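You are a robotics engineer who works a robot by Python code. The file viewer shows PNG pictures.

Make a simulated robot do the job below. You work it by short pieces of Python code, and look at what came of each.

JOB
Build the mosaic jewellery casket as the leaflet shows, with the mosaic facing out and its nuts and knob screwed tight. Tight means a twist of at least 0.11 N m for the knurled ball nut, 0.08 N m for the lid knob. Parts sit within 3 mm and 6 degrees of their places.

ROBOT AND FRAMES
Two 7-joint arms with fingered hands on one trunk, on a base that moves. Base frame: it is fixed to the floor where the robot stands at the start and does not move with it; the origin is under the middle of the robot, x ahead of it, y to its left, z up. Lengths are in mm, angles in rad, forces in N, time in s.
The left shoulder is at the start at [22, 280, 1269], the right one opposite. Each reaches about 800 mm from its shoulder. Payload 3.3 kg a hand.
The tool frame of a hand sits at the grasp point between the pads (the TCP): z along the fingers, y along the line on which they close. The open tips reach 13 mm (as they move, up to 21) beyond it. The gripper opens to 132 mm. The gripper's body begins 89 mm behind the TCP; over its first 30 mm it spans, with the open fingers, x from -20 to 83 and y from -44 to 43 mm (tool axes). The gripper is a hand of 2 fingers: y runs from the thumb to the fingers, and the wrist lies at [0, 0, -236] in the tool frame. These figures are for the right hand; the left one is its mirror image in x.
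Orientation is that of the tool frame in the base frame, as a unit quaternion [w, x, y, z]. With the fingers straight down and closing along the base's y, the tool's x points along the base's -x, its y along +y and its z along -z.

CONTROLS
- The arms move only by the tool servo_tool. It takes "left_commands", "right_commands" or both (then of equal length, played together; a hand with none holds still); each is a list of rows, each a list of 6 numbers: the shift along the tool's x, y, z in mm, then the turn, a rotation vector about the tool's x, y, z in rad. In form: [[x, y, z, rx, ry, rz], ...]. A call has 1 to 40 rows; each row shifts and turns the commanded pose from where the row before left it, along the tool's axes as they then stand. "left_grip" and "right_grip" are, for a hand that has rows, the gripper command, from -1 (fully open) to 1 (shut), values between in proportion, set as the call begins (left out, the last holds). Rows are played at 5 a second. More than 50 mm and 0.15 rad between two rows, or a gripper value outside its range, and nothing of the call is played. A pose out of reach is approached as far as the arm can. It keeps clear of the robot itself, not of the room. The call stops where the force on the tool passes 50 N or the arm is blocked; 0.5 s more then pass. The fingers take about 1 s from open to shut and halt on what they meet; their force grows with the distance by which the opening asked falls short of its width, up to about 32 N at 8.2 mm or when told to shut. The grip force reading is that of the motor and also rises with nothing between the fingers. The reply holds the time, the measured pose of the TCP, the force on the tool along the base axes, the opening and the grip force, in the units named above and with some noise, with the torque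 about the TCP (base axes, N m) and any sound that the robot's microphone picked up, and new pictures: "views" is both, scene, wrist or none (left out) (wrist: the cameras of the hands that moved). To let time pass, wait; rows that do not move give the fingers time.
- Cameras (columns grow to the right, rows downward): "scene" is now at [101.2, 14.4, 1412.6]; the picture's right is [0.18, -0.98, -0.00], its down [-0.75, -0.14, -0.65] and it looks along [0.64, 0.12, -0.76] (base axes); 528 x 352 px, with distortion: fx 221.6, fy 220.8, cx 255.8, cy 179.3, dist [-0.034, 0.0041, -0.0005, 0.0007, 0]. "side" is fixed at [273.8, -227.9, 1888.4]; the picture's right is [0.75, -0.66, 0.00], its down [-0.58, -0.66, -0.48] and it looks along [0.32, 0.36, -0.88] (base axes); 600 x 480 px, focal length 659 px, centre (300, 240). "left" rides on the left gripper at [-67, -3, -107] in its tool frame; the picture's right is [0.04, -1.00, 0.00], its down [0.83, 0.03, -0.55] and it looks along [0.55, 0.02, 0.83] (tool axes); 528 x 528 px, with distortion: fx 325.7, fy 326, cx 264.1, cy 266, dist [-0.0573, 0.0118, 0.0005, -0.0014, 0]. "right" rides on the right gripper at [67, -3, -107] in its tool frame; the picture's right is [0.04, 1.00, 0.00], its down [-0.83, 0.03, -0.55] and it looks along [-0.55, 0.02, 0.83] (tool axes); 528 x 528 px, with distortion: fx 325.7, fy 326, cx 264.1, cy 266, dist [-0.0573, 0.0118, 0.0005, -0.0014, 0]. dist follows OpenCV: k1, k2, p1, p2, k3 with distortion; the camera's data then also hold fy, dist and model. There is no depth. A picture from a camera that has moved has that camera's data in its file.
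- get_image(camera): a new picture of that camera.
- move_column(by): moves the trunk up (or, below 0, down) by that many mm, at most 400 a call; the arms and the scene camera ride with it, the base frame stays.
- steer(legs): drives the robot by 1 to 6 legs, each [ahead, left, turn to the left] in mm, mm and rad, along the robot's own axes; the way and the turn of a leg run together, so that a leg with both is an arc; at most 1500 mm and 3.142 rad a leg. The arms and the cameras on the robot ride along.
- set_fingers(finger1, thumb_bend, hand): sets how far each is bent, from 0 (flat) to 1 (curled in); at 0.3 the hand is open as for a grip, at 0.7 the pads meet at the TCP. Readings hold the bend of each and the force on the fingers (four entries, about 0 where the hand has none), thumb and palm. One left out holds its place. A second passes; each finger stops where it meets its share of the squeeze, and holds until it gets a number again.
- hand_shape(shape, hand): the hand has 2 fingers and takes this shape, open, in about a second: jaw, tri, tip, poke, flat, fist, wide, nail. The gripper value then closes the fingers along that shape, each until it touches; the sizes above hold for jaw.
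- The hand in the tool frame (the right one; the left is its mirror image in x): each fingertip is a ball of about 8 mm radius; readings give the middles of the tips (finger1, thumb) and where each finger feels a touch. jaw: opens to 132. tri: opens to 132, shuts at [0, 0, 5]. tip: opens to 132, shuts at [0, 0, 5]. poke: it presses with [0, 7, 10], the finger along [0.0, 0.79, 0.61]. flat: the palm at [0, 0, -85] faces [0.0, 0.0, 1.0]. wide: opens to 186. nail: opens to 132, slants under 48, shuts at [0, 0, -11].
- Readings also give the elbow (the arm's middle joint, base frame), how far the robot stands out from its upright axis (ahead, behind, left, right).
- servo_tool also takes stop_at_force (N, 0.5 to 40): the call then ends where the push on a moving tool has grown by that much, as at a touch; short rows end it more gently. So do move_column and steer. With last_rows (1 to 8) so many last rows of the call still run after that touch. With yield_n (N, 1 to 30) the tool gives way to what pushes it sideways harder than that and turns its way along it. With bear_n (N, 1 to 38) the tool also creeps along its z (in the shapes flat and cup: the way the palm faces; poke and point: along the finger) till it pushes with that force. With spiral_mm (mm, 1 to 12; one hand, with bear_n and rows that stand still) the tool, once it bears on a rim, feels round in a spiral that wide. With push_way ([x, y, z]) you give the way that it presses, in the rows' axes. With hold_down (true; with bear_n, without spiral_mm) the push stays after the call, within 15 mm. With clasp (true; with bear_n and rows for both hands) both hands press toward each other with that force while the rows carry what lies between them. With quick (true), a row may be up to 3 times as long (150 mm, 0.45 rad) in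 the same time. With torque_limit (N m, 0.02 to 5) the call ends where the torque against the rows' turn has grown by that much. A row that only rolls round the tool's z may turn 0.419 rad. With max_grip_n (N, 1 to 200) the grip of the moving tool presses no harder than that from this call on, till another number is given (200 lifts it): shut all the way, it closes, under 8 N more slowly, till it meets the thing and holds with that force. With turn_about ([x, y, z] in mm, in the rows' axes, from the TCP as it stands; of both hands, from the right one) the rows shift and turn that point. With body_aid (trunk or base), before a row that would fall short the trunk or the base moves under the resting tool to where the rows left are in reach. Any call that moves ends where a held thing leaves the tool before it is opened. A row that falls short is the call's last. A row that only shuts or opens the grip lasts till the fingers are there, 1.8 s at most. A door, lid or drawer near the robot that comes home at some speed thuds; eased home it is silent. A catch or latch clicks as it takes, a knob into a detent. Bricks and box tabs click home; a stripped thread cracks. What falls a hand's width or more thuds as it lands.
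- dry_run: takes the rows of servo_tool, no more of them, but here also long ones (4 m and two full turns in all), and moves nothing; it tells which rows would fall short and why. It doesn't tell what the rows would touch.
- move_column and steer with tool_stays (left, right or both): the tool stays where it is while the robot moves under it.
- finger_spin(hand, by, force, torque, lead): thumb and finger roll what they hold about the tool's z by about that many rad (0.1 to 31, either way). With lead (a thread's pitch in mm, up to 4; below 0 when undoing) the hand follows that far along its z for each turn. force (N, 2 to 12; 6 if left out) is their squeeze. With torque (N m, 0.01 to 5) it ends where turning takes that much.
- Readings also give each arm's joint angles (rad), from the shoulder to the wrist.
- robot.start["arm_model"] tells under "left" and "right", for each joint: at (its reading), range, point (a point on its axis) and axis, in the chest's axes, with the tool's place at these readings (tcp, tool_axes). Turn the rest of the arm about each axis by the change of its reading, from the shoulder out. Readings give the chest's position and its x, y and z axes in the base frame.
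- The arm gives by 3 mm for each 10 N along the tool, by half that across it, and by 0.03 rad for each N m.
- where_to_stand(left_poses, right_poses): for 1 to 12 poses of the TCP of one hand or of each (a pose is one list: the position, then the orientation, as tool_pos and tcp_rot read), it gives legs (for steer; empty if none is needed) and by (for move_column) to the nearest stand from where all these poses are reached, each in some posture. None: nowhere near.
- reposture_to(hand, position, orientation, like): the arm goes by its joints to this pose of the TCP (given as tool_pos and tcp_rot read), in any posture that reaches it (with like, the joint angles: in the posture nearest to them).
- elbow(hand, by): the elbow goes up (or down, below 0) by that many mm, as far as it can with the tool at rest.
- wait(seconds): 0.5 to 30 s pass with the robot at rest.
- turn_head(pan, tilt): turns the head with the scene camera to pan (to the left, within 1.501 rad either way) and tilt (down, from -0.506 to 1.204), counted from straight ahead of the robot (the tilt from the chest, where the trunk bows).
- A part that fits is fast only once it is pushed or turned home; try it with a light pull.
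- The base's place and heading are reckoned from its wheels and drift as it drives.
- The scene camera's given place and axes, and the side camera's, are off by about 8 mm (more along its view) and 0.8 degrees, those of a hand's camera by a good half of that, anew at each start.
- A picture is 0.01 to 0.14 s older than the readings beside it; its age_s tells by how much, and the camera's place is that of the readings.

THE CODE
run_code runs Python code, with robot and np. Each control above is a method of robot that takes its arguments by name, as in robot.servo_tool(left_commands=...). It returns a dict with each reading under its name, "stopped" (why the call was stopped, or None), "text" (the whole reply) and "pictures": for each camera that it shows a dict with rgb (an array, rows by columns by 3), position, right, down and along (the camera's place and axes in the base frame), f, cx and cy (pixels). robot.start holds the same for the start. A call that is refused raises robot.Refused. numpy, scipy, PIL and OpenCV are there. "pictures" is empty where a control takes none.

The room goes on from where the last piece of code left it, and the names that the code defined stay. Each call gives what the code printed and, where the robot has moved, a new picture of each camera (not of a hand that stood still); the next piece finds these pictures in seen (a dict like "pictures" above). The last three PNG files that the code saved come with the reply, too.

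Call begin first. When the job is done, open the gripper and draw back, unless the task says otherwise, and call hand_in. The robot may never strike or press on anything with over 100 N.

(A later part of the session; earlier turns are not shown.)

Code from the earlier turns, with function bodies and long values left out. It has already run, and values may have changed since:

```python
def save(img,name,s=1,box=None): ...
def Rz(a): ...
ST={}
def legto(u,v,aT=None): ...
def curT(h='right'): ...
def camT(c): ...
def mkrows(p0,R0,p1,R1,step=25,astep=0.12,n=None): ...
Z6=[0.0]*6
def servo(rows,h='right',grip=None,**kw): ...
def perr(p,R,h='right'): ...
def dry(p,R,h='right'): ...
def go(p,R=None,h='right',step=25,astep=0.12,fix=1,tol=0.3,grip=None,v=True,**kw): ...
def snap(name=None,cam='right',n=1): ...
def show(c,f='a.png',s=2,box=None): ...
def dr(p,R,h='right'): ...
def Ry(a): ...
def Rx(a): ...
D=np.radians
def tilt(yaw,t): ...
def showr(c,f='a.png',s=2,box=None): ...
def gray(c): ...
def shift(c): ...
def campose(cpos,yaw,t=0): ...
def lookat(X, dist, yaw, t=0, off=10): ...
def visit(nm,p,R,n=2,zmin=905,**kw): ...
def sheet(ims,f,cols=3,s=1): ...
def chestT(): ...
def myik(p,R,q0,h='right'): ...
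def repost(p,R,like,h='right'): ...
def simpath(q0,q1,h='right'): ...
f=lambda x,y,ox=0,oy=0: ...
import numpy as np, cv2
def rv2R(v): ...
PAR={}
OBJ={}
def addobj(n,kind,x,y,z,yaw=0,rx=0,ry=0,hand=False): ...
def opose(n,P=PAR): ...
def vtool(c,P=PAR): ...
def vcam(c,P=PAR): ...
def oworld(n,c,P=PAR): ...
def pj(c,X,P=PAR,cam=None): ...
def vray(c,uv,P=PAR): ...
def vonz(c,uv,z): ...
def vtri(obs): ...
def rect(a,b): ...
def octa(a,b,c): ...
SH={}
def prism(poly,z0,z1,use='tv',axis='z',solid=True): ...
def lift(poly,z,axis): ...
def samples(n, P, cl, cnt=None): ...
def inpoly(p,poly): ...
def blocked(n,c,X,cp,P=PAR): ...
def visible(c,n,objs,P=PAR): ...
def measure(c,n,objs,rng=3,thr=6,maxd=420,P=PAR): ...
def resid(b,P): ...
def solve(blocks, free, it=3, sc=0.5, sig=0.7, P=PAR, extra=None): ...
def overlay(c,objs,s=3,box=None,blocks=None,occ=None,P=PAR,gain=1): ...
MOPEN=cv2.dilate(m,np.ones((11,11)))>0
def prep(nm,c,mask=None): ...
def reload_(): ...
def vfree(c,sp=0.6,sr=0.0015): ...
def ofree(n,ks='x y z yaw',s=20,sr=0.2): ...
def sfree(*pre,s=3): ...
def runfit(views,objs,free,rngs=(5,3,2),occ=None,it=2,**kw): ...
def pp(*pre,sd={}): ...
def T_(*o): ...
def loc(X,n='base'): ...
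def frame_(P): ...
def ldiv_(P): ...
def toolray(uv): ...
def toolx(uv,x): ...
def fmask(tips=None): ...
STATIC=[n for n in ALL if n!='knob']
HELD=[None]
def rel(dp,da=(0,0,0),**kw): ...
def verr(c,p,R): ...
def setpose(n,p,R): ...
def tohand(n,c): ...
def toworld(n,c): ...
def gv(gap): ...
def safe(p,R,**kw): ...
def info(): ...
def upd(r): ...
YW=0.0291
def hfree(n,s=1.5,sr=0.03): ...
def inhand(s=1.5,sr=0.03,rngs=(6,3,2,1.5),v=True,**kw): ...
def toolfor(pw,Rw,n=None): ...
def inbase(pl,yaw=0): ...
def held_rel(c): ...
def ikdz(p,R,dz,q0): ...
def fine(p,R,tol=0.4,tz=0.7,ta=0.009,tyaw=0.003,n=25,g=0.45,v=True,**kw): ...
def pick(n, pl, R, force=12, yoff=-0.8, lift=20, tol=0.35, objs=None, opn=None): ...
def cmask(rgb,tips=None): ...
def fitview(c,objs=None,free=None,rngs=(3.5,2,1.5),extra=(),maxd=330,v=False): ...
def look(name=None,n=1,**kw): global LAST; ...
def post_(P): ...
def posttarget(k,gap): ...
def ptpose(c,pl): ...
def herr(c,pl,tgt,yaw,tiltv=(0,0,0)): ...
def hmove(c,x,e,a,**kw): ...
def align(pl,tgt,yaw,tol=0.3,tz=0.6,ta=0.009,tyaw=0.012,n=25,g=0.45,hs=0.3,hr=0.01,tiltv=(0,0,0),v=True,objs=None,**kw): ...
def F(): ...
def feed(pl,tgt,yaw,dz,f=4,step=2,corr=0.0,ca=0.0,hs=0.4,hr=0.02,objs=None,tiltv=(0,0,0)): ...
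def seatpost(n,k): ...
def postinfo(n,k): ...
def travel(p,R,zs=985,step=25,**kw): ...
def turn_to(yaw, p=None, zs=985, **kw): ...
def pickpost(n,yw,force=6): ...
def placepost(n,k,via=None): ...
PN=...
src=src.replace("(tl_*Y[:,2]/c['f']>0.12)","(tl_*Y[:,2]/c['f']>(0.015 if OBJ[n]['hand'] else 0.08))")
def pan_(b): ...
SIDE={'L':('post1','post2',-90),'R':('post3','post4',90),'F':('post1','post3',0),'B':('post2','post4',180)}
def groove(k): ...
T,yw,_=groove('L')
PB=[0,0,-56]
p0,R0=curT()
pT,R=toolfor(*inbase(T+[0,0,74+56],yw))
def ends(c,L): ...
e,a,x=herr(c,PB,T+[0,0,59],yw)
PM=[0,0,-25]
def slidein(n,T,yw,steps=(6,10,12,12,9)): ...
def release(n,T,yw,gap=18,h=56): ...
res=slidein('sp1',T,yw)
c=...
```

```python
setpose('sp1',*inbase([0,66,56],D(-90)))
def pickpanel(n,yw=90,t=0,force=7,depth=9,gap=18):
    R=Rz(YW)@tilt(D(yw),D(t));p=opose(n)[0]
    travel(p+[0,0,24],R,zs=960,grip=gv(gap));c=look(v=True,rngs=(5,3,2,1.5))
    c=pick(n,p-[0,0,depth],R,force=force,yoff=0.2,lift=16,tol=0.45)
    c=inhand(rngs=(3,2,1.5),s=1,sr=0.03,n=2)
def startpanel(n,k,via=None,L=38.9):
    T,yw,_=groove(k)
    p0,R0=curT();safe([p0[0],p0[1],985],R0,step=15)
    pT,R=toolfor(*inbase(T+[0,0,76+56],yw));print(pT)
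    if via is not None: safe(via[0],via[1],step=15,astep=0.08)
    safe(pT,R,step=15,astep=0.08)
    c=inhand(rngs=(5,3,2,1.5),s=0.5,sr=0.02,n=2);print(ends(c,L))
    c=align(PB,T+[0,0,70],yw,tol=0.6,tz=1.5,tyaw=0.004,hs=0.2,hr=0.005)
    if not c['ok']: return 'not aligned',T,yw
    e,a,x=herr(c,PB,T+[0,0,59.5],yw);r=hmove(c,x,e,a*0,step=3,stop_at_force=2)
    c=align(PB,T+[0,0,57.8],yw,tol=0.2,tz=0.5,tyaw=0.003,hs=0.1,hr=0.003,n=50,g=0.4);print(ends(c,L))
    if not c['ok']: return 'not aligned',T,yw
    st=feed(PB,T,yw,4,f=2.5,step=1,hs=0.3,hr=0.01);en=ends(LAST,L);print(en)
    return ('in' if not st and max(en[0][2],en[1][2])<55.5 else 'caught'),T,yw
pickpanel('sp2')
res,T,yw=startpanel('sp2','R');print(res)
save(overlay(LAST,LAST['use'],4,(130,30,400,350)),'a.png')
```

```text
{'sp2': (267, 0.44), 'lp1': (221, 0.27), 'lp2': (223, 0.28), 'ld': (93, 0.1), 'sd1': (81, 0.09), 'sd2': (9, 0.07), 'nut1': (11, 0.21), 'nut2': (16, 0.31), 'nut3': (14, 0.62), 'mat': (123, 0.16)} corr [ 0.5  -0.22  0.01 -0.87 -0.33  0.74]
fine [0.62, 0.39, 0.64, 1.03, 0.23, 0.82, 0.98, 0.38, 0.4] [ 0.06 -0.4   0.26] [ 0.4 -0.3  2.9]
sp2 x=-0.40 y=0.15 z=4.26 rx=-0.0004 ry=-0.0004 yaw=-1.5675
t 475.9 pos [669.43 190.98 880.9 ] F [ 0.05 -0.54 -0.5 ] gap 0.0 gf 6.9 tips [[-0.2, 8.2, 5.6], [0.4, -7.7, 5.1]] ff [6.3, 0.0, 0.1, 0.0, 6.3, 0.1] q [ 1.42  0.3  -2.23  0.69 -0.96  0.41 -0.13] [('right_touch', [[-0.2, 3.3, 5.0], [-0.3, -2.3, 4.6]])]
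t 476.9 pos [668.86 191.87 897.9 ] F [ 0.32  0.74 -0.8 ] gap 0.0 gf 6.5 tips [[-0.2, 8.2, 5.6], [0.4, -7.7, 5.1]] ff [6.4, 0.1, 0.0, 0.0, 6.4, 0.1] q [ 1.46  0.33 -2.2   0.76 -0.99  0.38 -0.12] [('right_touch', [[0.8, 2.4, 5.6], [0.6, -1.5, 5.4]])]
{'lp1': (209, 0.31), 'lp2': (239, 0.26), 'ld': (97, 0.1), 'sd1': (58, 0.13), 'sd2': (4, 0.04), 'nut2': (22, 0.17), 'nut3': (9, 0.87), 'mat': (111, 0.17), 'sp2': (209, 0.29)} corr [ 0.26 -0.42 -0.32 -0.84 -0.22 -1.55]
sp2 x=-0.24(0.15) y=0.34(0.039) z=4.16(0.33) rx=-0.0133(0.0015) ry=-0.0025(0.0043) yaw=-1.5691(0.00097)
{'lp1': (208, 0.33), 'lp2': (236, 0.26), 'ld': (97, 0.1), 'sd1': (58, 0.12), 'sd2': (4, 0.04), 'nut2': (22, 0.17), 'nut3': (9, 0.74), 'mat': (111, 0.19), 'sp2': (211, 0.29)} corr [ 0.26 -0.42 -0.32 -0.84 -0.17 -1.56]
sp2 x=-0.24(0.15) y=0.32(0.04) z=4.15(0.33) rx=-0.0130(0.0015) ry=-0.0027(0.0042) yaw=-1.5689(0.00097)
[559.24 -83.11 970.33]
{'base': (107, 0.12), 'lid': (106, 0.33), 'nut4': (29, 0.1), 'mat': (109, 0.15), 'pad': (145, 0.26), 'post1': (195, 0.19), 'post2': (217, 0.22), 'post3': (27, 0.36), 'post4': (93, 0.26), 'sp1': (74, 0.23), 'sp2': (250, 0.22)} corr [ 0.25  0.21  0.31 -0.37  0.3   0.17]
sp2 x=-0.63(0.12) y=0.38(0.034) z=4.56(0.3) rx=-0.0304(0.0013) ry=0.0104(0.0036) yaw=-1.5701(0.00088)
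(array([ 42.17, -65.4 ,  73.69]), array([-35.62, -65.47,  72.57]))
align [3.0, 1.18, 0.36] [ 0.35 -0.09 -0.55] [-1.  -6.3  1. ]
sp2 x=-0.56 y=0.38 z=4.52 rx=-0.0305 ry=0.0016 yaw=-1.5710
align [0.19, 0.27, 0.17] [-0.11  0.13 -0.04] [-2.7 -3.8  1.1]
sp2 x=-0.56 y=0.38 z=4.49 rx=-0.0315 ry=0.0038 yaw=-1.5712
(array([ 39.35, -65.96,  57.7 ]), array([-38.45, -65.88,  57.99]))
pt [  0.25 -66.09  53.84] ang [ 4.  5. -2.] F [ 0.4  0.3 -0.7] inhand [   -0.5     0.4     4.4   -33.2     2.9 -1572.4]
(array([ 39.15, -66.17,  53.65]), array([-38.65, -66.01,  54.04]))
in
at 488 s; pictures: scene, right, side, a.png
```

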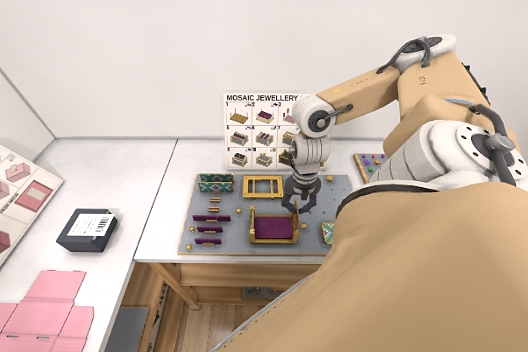

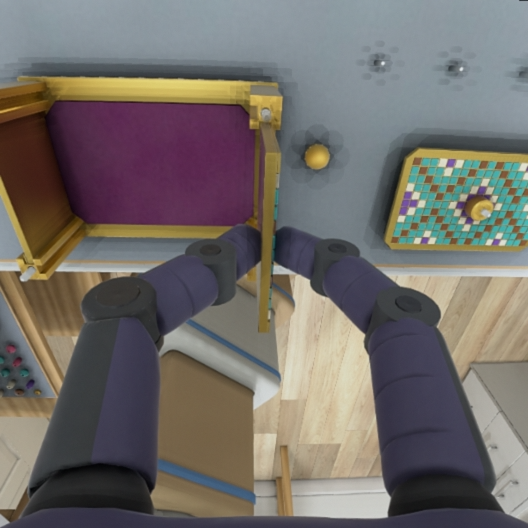

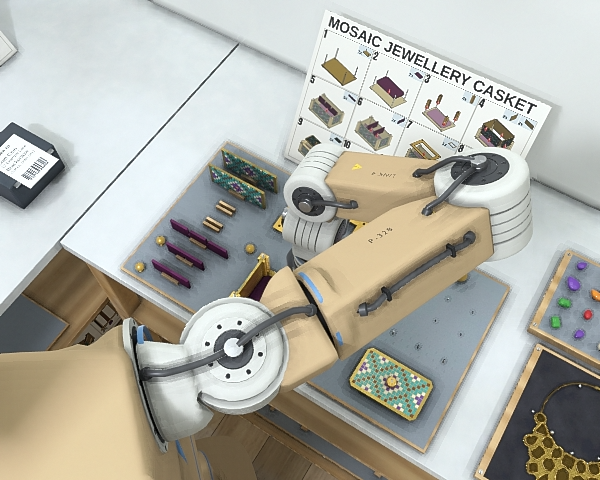

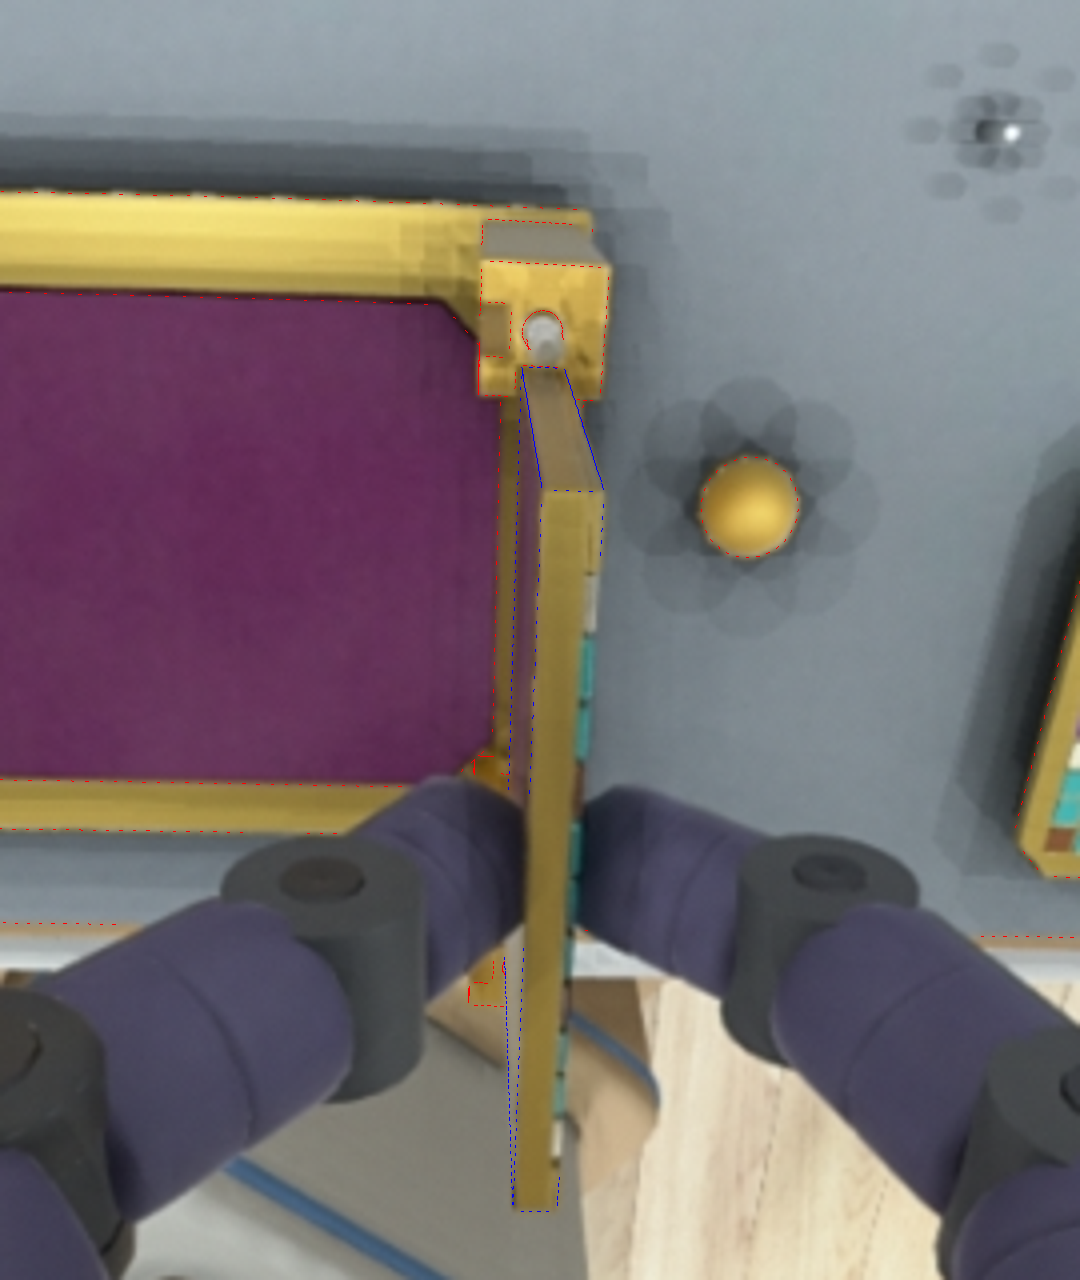

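```python
res=slidein('sp2',T,yw);print(res)
def survey(views,tag,extra={},zmin=925,X=None):
    servo([Z6]*2,grip=-1);PV=[]
    for i,(dist,yaw,t,off) in enumerate(views):
        c=visit('%s%d'%(tag,i),*lookat(inbase([0,0,40])[0] if X is None else X,dist,yaw,t,off),zmin=zmin)
        if c is not None: prep('%s%d'%(tag,i),c,MOPEN);fitview(c,rngs=(4,2.5,1.5));PV.append(c)
    fr={}
    for c in PV: fr.update(vfree(c))
    fr.update(ofree('base','x y yaw'));fr.update(extra)
    B,sd=runfit(PV,STATIC,fr,(2,1.5,1.5),maxd=330)
    return PV,sd
if res=='down':
    c=release('sp2',T,yw);setpose('sp2',*inbase([0.2,-66,56],D(90)))
    rel([0,0,35])
    ex={}
    for n,k in PN: ex.update(ofree(n,'x y yaw',s=0.5))
    for n in('sp1','sp2'): ex.update(ofree(n,'x y z yaw',s=0.5))
    ex.update(ofree('pad','x y yaw'))
    PV,sd=survey([(210,180,0,15),(210,135,-8,15),(210,90,0,15),(210,0,0,15)],'r',ex)
    for n,k in PN: postinfo(n,k)
    for n in('sp1','sp2','pad'): print(n,loc(opose(n)[0]),PAR[n+'.yaw']-PAR['base.yaw'])
    for k in 'FB': print(groove(k))
    sheet([overlay(c,STATIC,2,(64,0,464,330)) for c in PV[:4]],'a.png',2)
```

```text
pt [  0.82 -65.25  78.71] ang [-11.   4.   0.] F [ 0.1 -0.  -0.4] inhand [   -0.6     0.3     4.5   -17.8     3.3 -1569.7]
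pt [  0.57 -66.29  68.61] ang [7. 2. 0.] F [ 0.1  0.1 -0.6] inhand [   -0.5     0.4     4.5   -35.1     7.1 -1570.1]
pt [  0.08 -66.13  56.81] ang [ 4. -1. -2.] F [ 0.4 -0.2 -0.6] inhand [   -0.5     0.4     4.5   -31.3     9.4 -1571.7]
pt [  0.05 -66.04  44.24] ang [ 9. -0. -0.] F [-0.1 -0.  -0.8] inhand [   -0.5     0.4     4.4   -36.8     9.4 -1570.5]
pt [  0.97 -65.2   35.44] ang [17.  1. -5.] F [-0.5 -0.6 -0.9] inhand [   -0.4     0.4     4.5   -44.5     7.8 -1574.9]
pt [ -0.36 -65.49  31.79] ang [18. 12. -6.] F [-0.2  0.2 -0.5] inhand [   -0.3     0.3     4.6   -45.1    -2.8 -1575.4]
t 500.2 pos [558.69 -83.49 894.3 ] F [ 0.14  0.48 -1.1 ] gap 0.0 gf 7.3 tips [[-0.2, 8.2, 5.6], [0.4, -7.7, 5.1]] ff [6.5, 0.0, 0.0, 0.0, 6.5, 0.1] q [ 1.61  1.33 -2.23  2.18 -1.06 -0.33 -1.51] [('right_touch', [[0.2, 2.9, 4.6], [0.0, -1.6, 5.4]])]
bottom [ -0.71 -64.93   0.8 ]
down
{'base': (135, 0.13), 'lid': (92, 0.17), 'nut4': (29, 0.18), 'mat': (80, 0.08), 'pad': (134, 0.3), 'post1': (179, 0.15), 'post2': (53, 0.18), 'post3': (253, 0.35), 'post4': (145, 0.27), 'sp1': (27, 0.48), 'sp2': (133, 0.29)} corr [-0.32 -0.2   0.01 -0.24  0.73 -0.17]
sp2 [  0.95 -65.26  57.1 ] 1.5643300360047807
base x=557.28 y=-17.74 z=842.49 rx=0.0000 ry=0.0000 yaw=0.0285
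r0 [556.67 -22.58 974.8 ] [ 1.75  1.2  -2.07  2.26 -1.27 -0.16 -1.22]
r1 [546.82  -8.87 974.6 ] [ 1.73  0.94 -2.13  2.28 -1.32 -0.23 -0.15]
r2 [555.51 -16.93 973.9 ] [ 1.71  1.18 -2.05  2.25 -1.25 -0.19  0.35]
r3 [556.95 -14.85 975.3 ] [ 1.65  1.18 -2.    2.23 -1.26 -0.19  1.91]
n 7178 mad px 0.16
post1 FL [-42.83  66.34  56.46] yaw deg -0.31
post2 BL [42.67 65.91 56.47] yaw deg -2.11
post3 FR [-43.12 -65.63  56.6 ] yaw deg -0.18
post4 BR [ 43.23 -65.72  56.56] yaw deg -0.64
sp1 [-0.21 65.98 55.49] -1.5714276122653117
sp2 [ -0.11 -65.41  55.88] 1.5712168793552748
pad [0.31 0.25 5.88] -0.0020964866507726387
(array([-42.98,   0.36,   0.  ]), np.float64(-0.002009528220841496), np.float64(124.81364195962168))
(array([42.88,  0.1 ,  0.  ]), np.float64(3.1482527020488416), np.float64(124.46849801452412))
at 515 s; pictures: scene, right, side, a.png
```

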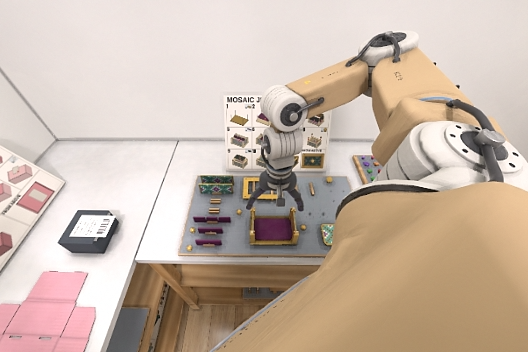

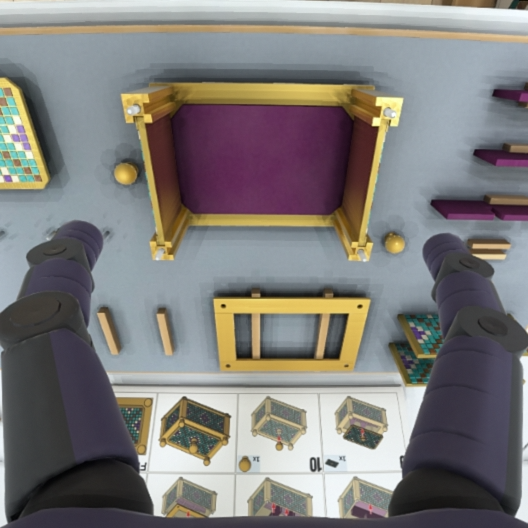

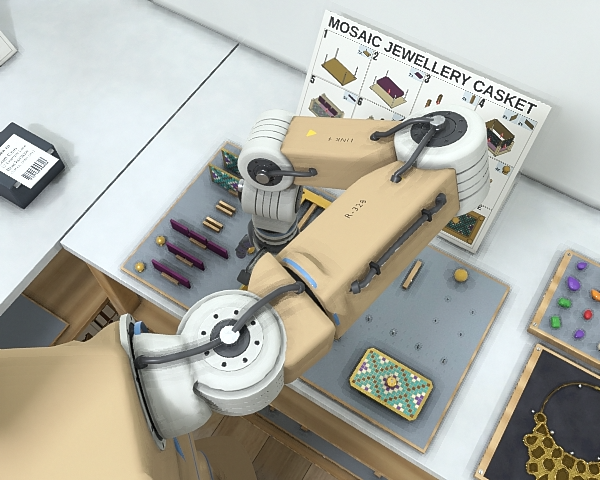

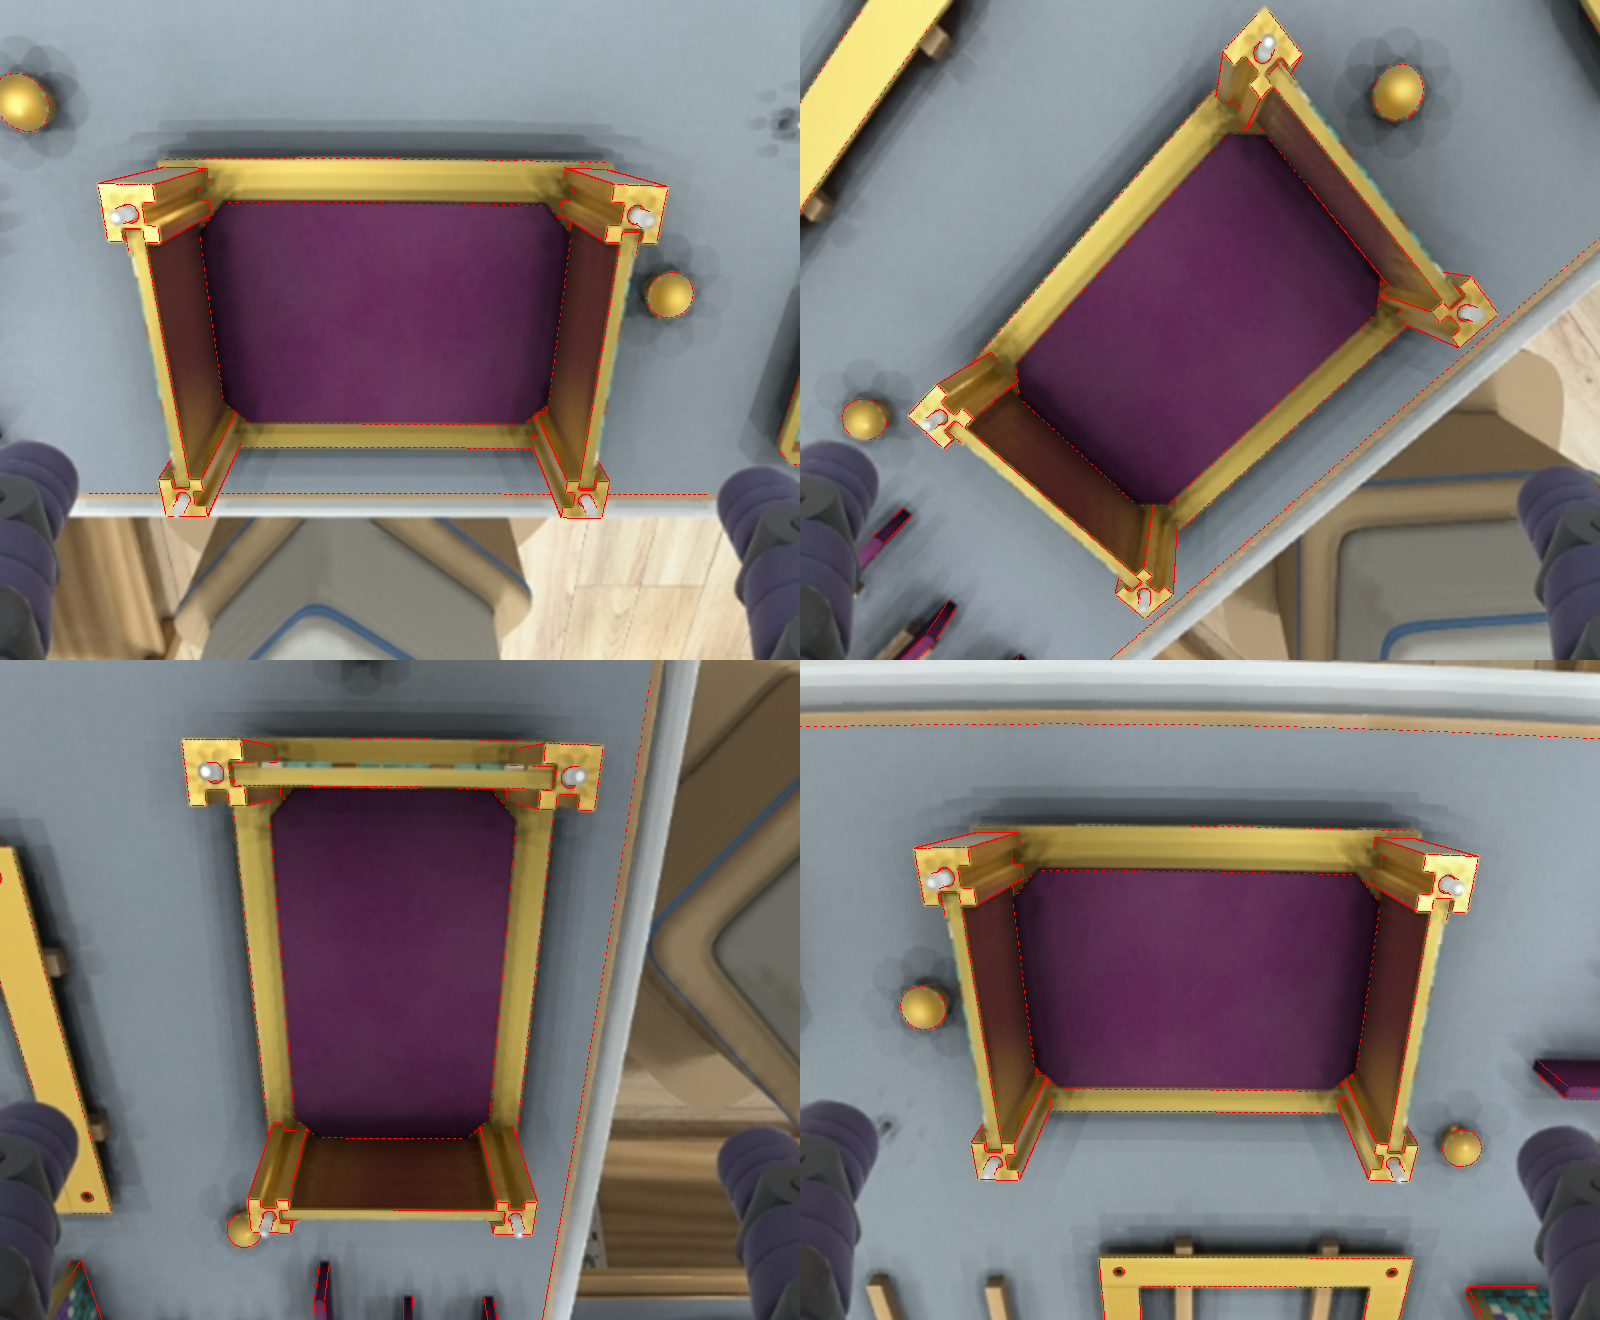

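```python
pickpanel('lp1',t=15,force=8)
a1=overlay(LAST,LAST['use'],2)
rel([0,0,30],step=10)
p0,R0=curT();safe([p0[0],p0[1],985],R0,step=15);safe([600,80,985],R0,step=15)
upd(robot.move_column(by=60));print(ST['stopped'],ST['chest position'],curT()[0])
safe([570,40,990],R0,step=15)
res,T,yw=startpanel('lp1','F',L=61.9);print(res)
save(a1,'b.png');save(overlay(LAST,LAST['use'],3,(130,0,400,420)),'a.png')
```

```text
{'lp1': (362, 0.31), 'lp2': (225, 0.25), 'ld': (64, 0.08), 'sd1': (6, 0.04), 'nut2': (28, 0.28), 'mat': (101, 0.15)} corr [ 0.34 -0.04  0.07 -1.22  0.2  -0.56]
fine [1.09, 0.36, 0.03] [-0.02  0.02 -0.44] [ 1.4 -1.5 -2.8]
lp1 x=2.23 y=0.22 z=3.27 rx=-0.0015 ry=0.2604 yaw=-1.5741
t 523.8 pos [711.88 191.51 881.2 ] F [ 0.49 -0.46  0.  ] gap 3.1 gf 7.7 tips [[-0.6, 9.8, 5.3], [-0.4, -7.9, 3.1]] ff [6.4, 0.1, 0.0, 0.0, 6.3, 0.1] q [ 1.41  0.57 -2.13  0.87 -0.69  0.34 -0.2 ] [('right_touch', [[-0.1, 3.0, 4.9], [0.2, -2.8, 4.6]])]
t 524.9 pos [711.94 189.93 898.5 ] F [-0.74 -0.41 -0.7 ] gap 3.1 gf 7.8 tips [[-0.6, 9.8, 5.3], [-0.4, -7.9, 3.1]] ff [6.5, 0.0, 0.0, 0.1, 6.5, 0.0] q [ 1.45  0.6  -2.12  0.94 -0.73  0.32 -0.19] [('right_touch', [[0.3, 2.7, 4.6], [0.1, -1.8, 4.0]])]
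{'lp2': (221, 0.34), 'ld': (58, 0.08), 'sd1': (3, 0.01), 'nut2': (29, 0.39), 'mat': (92, 0.09), 'lp1': (283, 0.23)} corr [ 0.09  0.23 -0.5  -0.89  1.19 -0.94]
lp1 x=1.97(0.095) y=0.38(0.03) z=3.37(0.3) rx=-0.0201(0.0012) ry=0.2612(0.0029) yaw=-1.5780(0.00059)
{'lp2': (223, 0.33), 'ld': (58, 0.09), 'sd1': (3, 0.02), 'nut2': (29, 0.42), 'mat': (92, 0.09), 'lp1': (293, 0.23)} corr [ 0.09  0.22 -0.51 -0.89  1.19 -0.96]
lp1 x=1.97(0.094) y=0.39(0.03) z=3.40(0.31) rx=-0.0202(0.0012) ry=0.2614(0.0029) yaw=-1.5779(0.00058)
None [89.9, 47.8, 1402.0] [ 600.19   79.41 1044.1 ]
[514.6  -19.49 970.69]
{'base': (63, 0.18), 'frm': (102, 0.09), 'mat': (66, 0.09), 'pad': (107, 0.35), 'post1': (38, 0.09), 'post2': (189, 0.09), 'post3': (60, 0.3), 'post4': (71, 0.19), 'sp1': (37, 0.17), 'sp2': (78, 0.12), 'lp1': (306, 0.15)} corr [-0.04 -0.34  0.31  0.71 -0.32  0.76]
lp1 x=1.87(0.085) y=0.57(0.029) z=3.28(0.24) rx=-0.0350(0.00083) ry=0.2588(0.0025) yaw=-1.5777(0.00053)
(array([-44.36, -62.68,  75.57]), array([-43.31,  61.12,  75.81]))
align [1.42, 0.19, 0.35] [-0.35 -0.02 -0.67] [ 0.6  3.6 -3.1]
lp1 x=1.89 y=0.53 z=3.21 rx=-0.0339 ry=0.2591 yaw=-1.5777
align [0.79, 0.22, 0.39, 0.7, 0.17, 0.49, 0.68, 0.4, 0.2, 0.37, 0.27, 0.41, 0.49, 0.36, 0.34, 0.18] [ 0.09 -0.16  0.03] [1.2 0.5 1.8]
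lp1 x=1.87 y=0.38 z=3.27 rx=-0.0296 ry=0.2580 yaw=-1.5770
(array([-43.3 , -61.38,  57.85]), array([-42.83,  62.42,  57.69]))
pt [-42.73   0.97  53.47] ang [16.  1. -1.] F [ 0.2 -1.5  0. ] inhand [    1.6     0.4     3.4   -29.3   240.6 -1576.3]
(array([-42.94, -60.92,  52.46]), array([-42.52,  62.86,  54.49]))
in
at 546 s; pictures: scene, right, left, side, b.png, a.png
```

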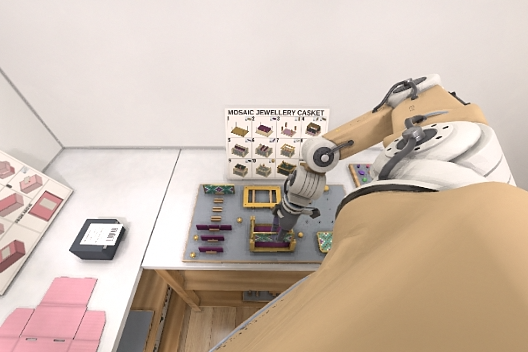

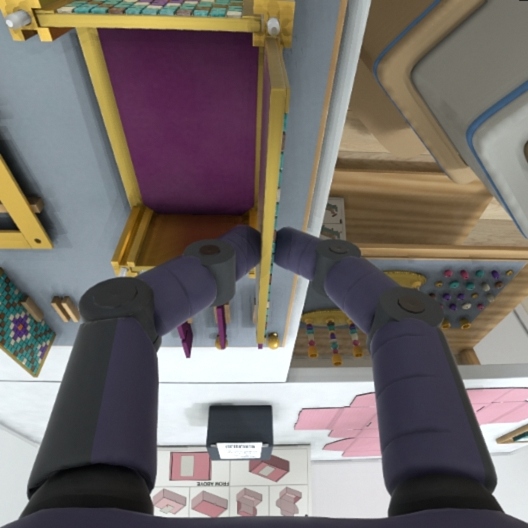

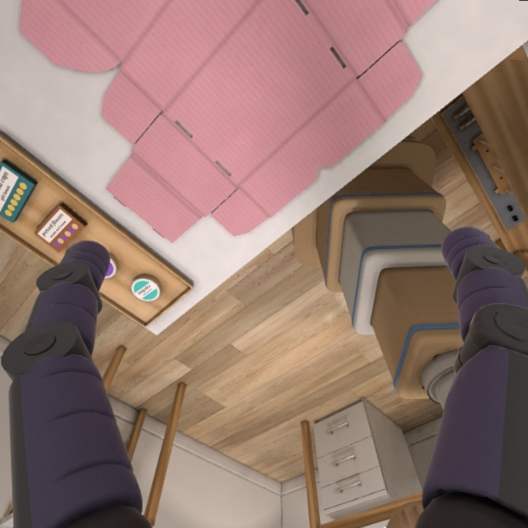

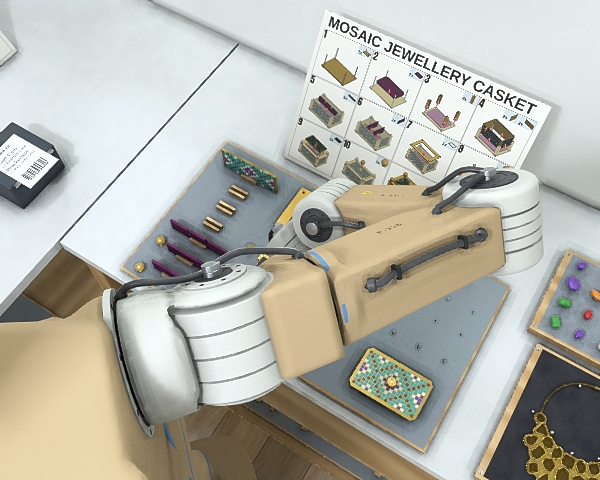

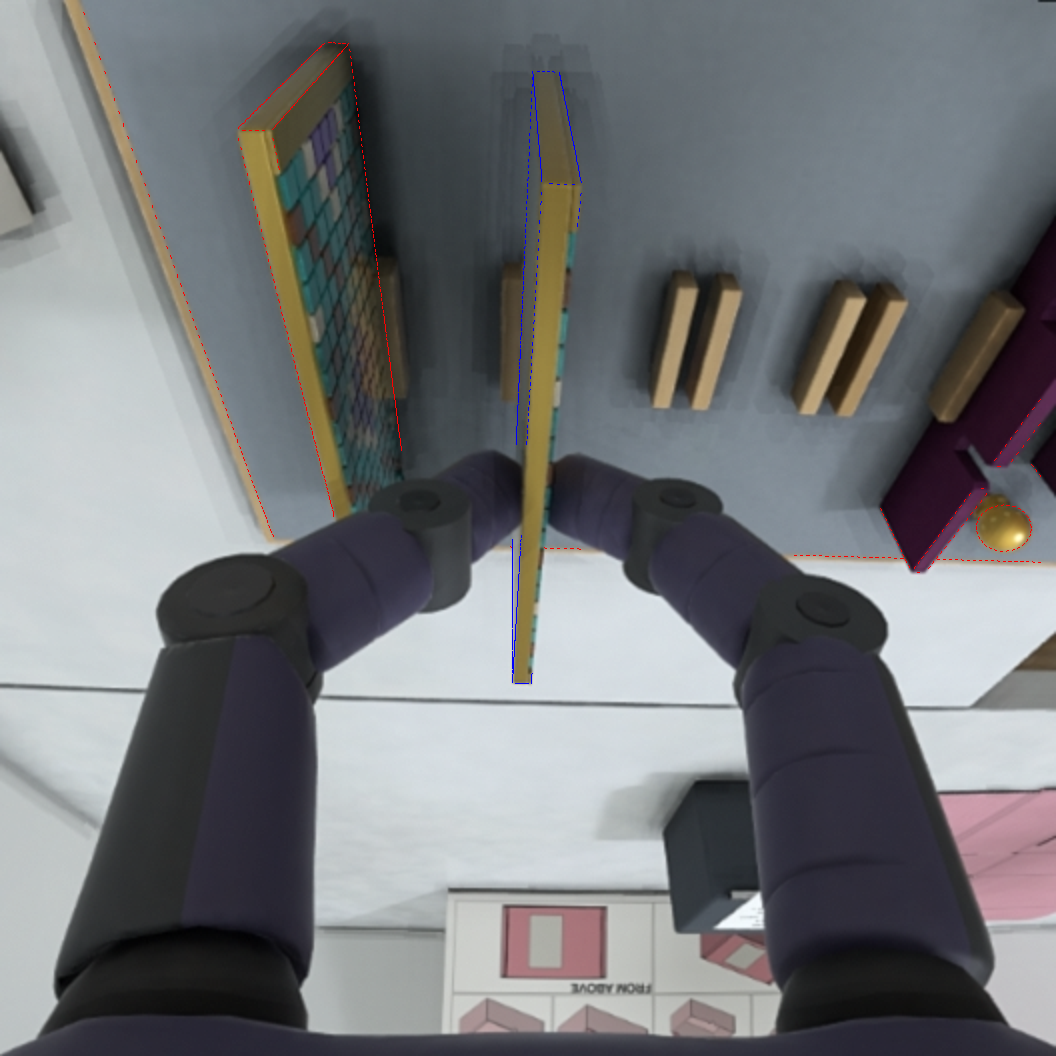

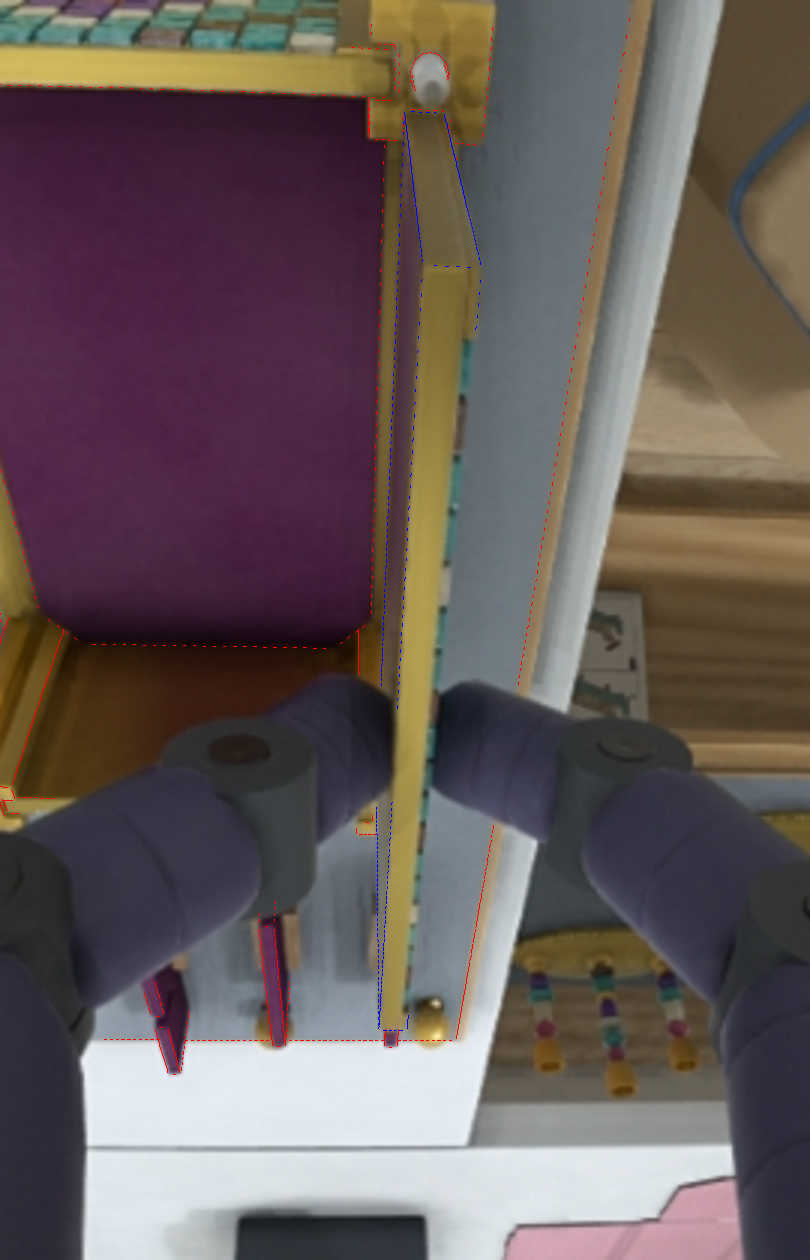

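```python
st=feed(PB,T,yw,3,f=3,step=1,corr=0.8,ca=0.5);print(ends(LAST,61.9))
if not st:
    res=slidein('lp1',T,yw,steps=(5,8,12,12,8));print(res,ends(LAST,61.9))
    if res=='down': c=release('lp1',T,yw);setpose('lp1',*inbase([-43,0.3,56],0))
save(overlay(LAST,LAST['use'],2.5),'a.png')
```

```text
pt [-43.17  -0.49  50.89] ang [-10.   3.  -0.] F [ 0.2 -0.3 -1.2] inhand [    1.8     0.3     3.6   -27.3   257.3 -1576. ]
(array([-43.32, -62.39,  51.53]), array([-43.02,  61.41,  50.25]))
pt [-42.94  -0.01  77.44] ang [-11.   3.  -0.] F [ 0.3  0.  -0.7] inhand [    1.7     0.3     3.7   -27.1   258.5 -1575.9]
pt [-42.44  -0.33  68.95] ang [-13.   8.   1.] F [ 0.1 -0.1 -1.5] inhand [    1.7     0.3     3.8   -21.7   260.3 -1575.3]
pt [-43.41   0.39  57.34] ang [-14.  -4.   1.] F [-0.5 -0.2 -0.8] inhand [    1.7     0.3     3.8   -34.6   261.5 -1573.9]
pt [-42.99   0.58  45.39] ang [-2. -1. -2.] F [ 0.5 -1.5 -0.1] inhand [    1.5     0.3     3.8   -31.2   249.4 -1576.6]
pt [-43.03   0.31  36.88] ang [-7. -2.  4.] F [-0.1 -1.  -0.8] inhand [    1.4     0.3     3.9   -32.    253.8 -1570.5]
pt [-42.53   0.39  31.98] ang [ -2. -23.   2.] F [-0.4 -0.6 -0.9] inhand [    1.6     0.3     4.1   -53.1   247.7 -1570.2]
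t 557.6 pos [514.98 -19.79 894.9 ] F [ 0.9  -0.47 -1.3 ] gap 2.8 gf 7.8 tips [[0.3, 8.1, 5.2], [-0.4, -7.9, 3.1]] ff [6.8, 0.0, 0.0, 0.0, 6.8, 0.0] q [ 0.63  1.26 -1.52  2.01 -0.57 -0.48 -0.32] [('right_touch', [[-0.3, 3.1, 4.5], [0.3, -2.6, 3.8]])]
bottom [-41.83   0.32   0.98]
down (array([-41.85, -61.58,   1.13]), array([-41.8 ,  62.22,   0.83]))
{'base': (108, 0.18), 'frm': (55, 0.15), 'ld': (30, 0.09), 'sd1': (56, 0.1), 'sd2': (55, 0.19), 'mat': (76, 0.12), 'pad': (103, 0.46), 'post1': (181, 0.11), 'post2': (98, 0.15), 'post3': (87, 0.6), 'post4': (60, 0.11), 'sp1': (23, 0.07), 'sp2': (86, 0.12), 'lp1': (250, 0.29)} corr [ 0.39 -0.31  0.52 -0.01 -0.06  0.59]
lp1 [-43.36  -0.57  57.6 ] 0.0005021291664436649
base x=557.26 y=-17.54 z=842.49 rx=0.0000 ry=0.0000 yaw=0.0287
at 560 s; pictures: scene, right, side, a.png
```

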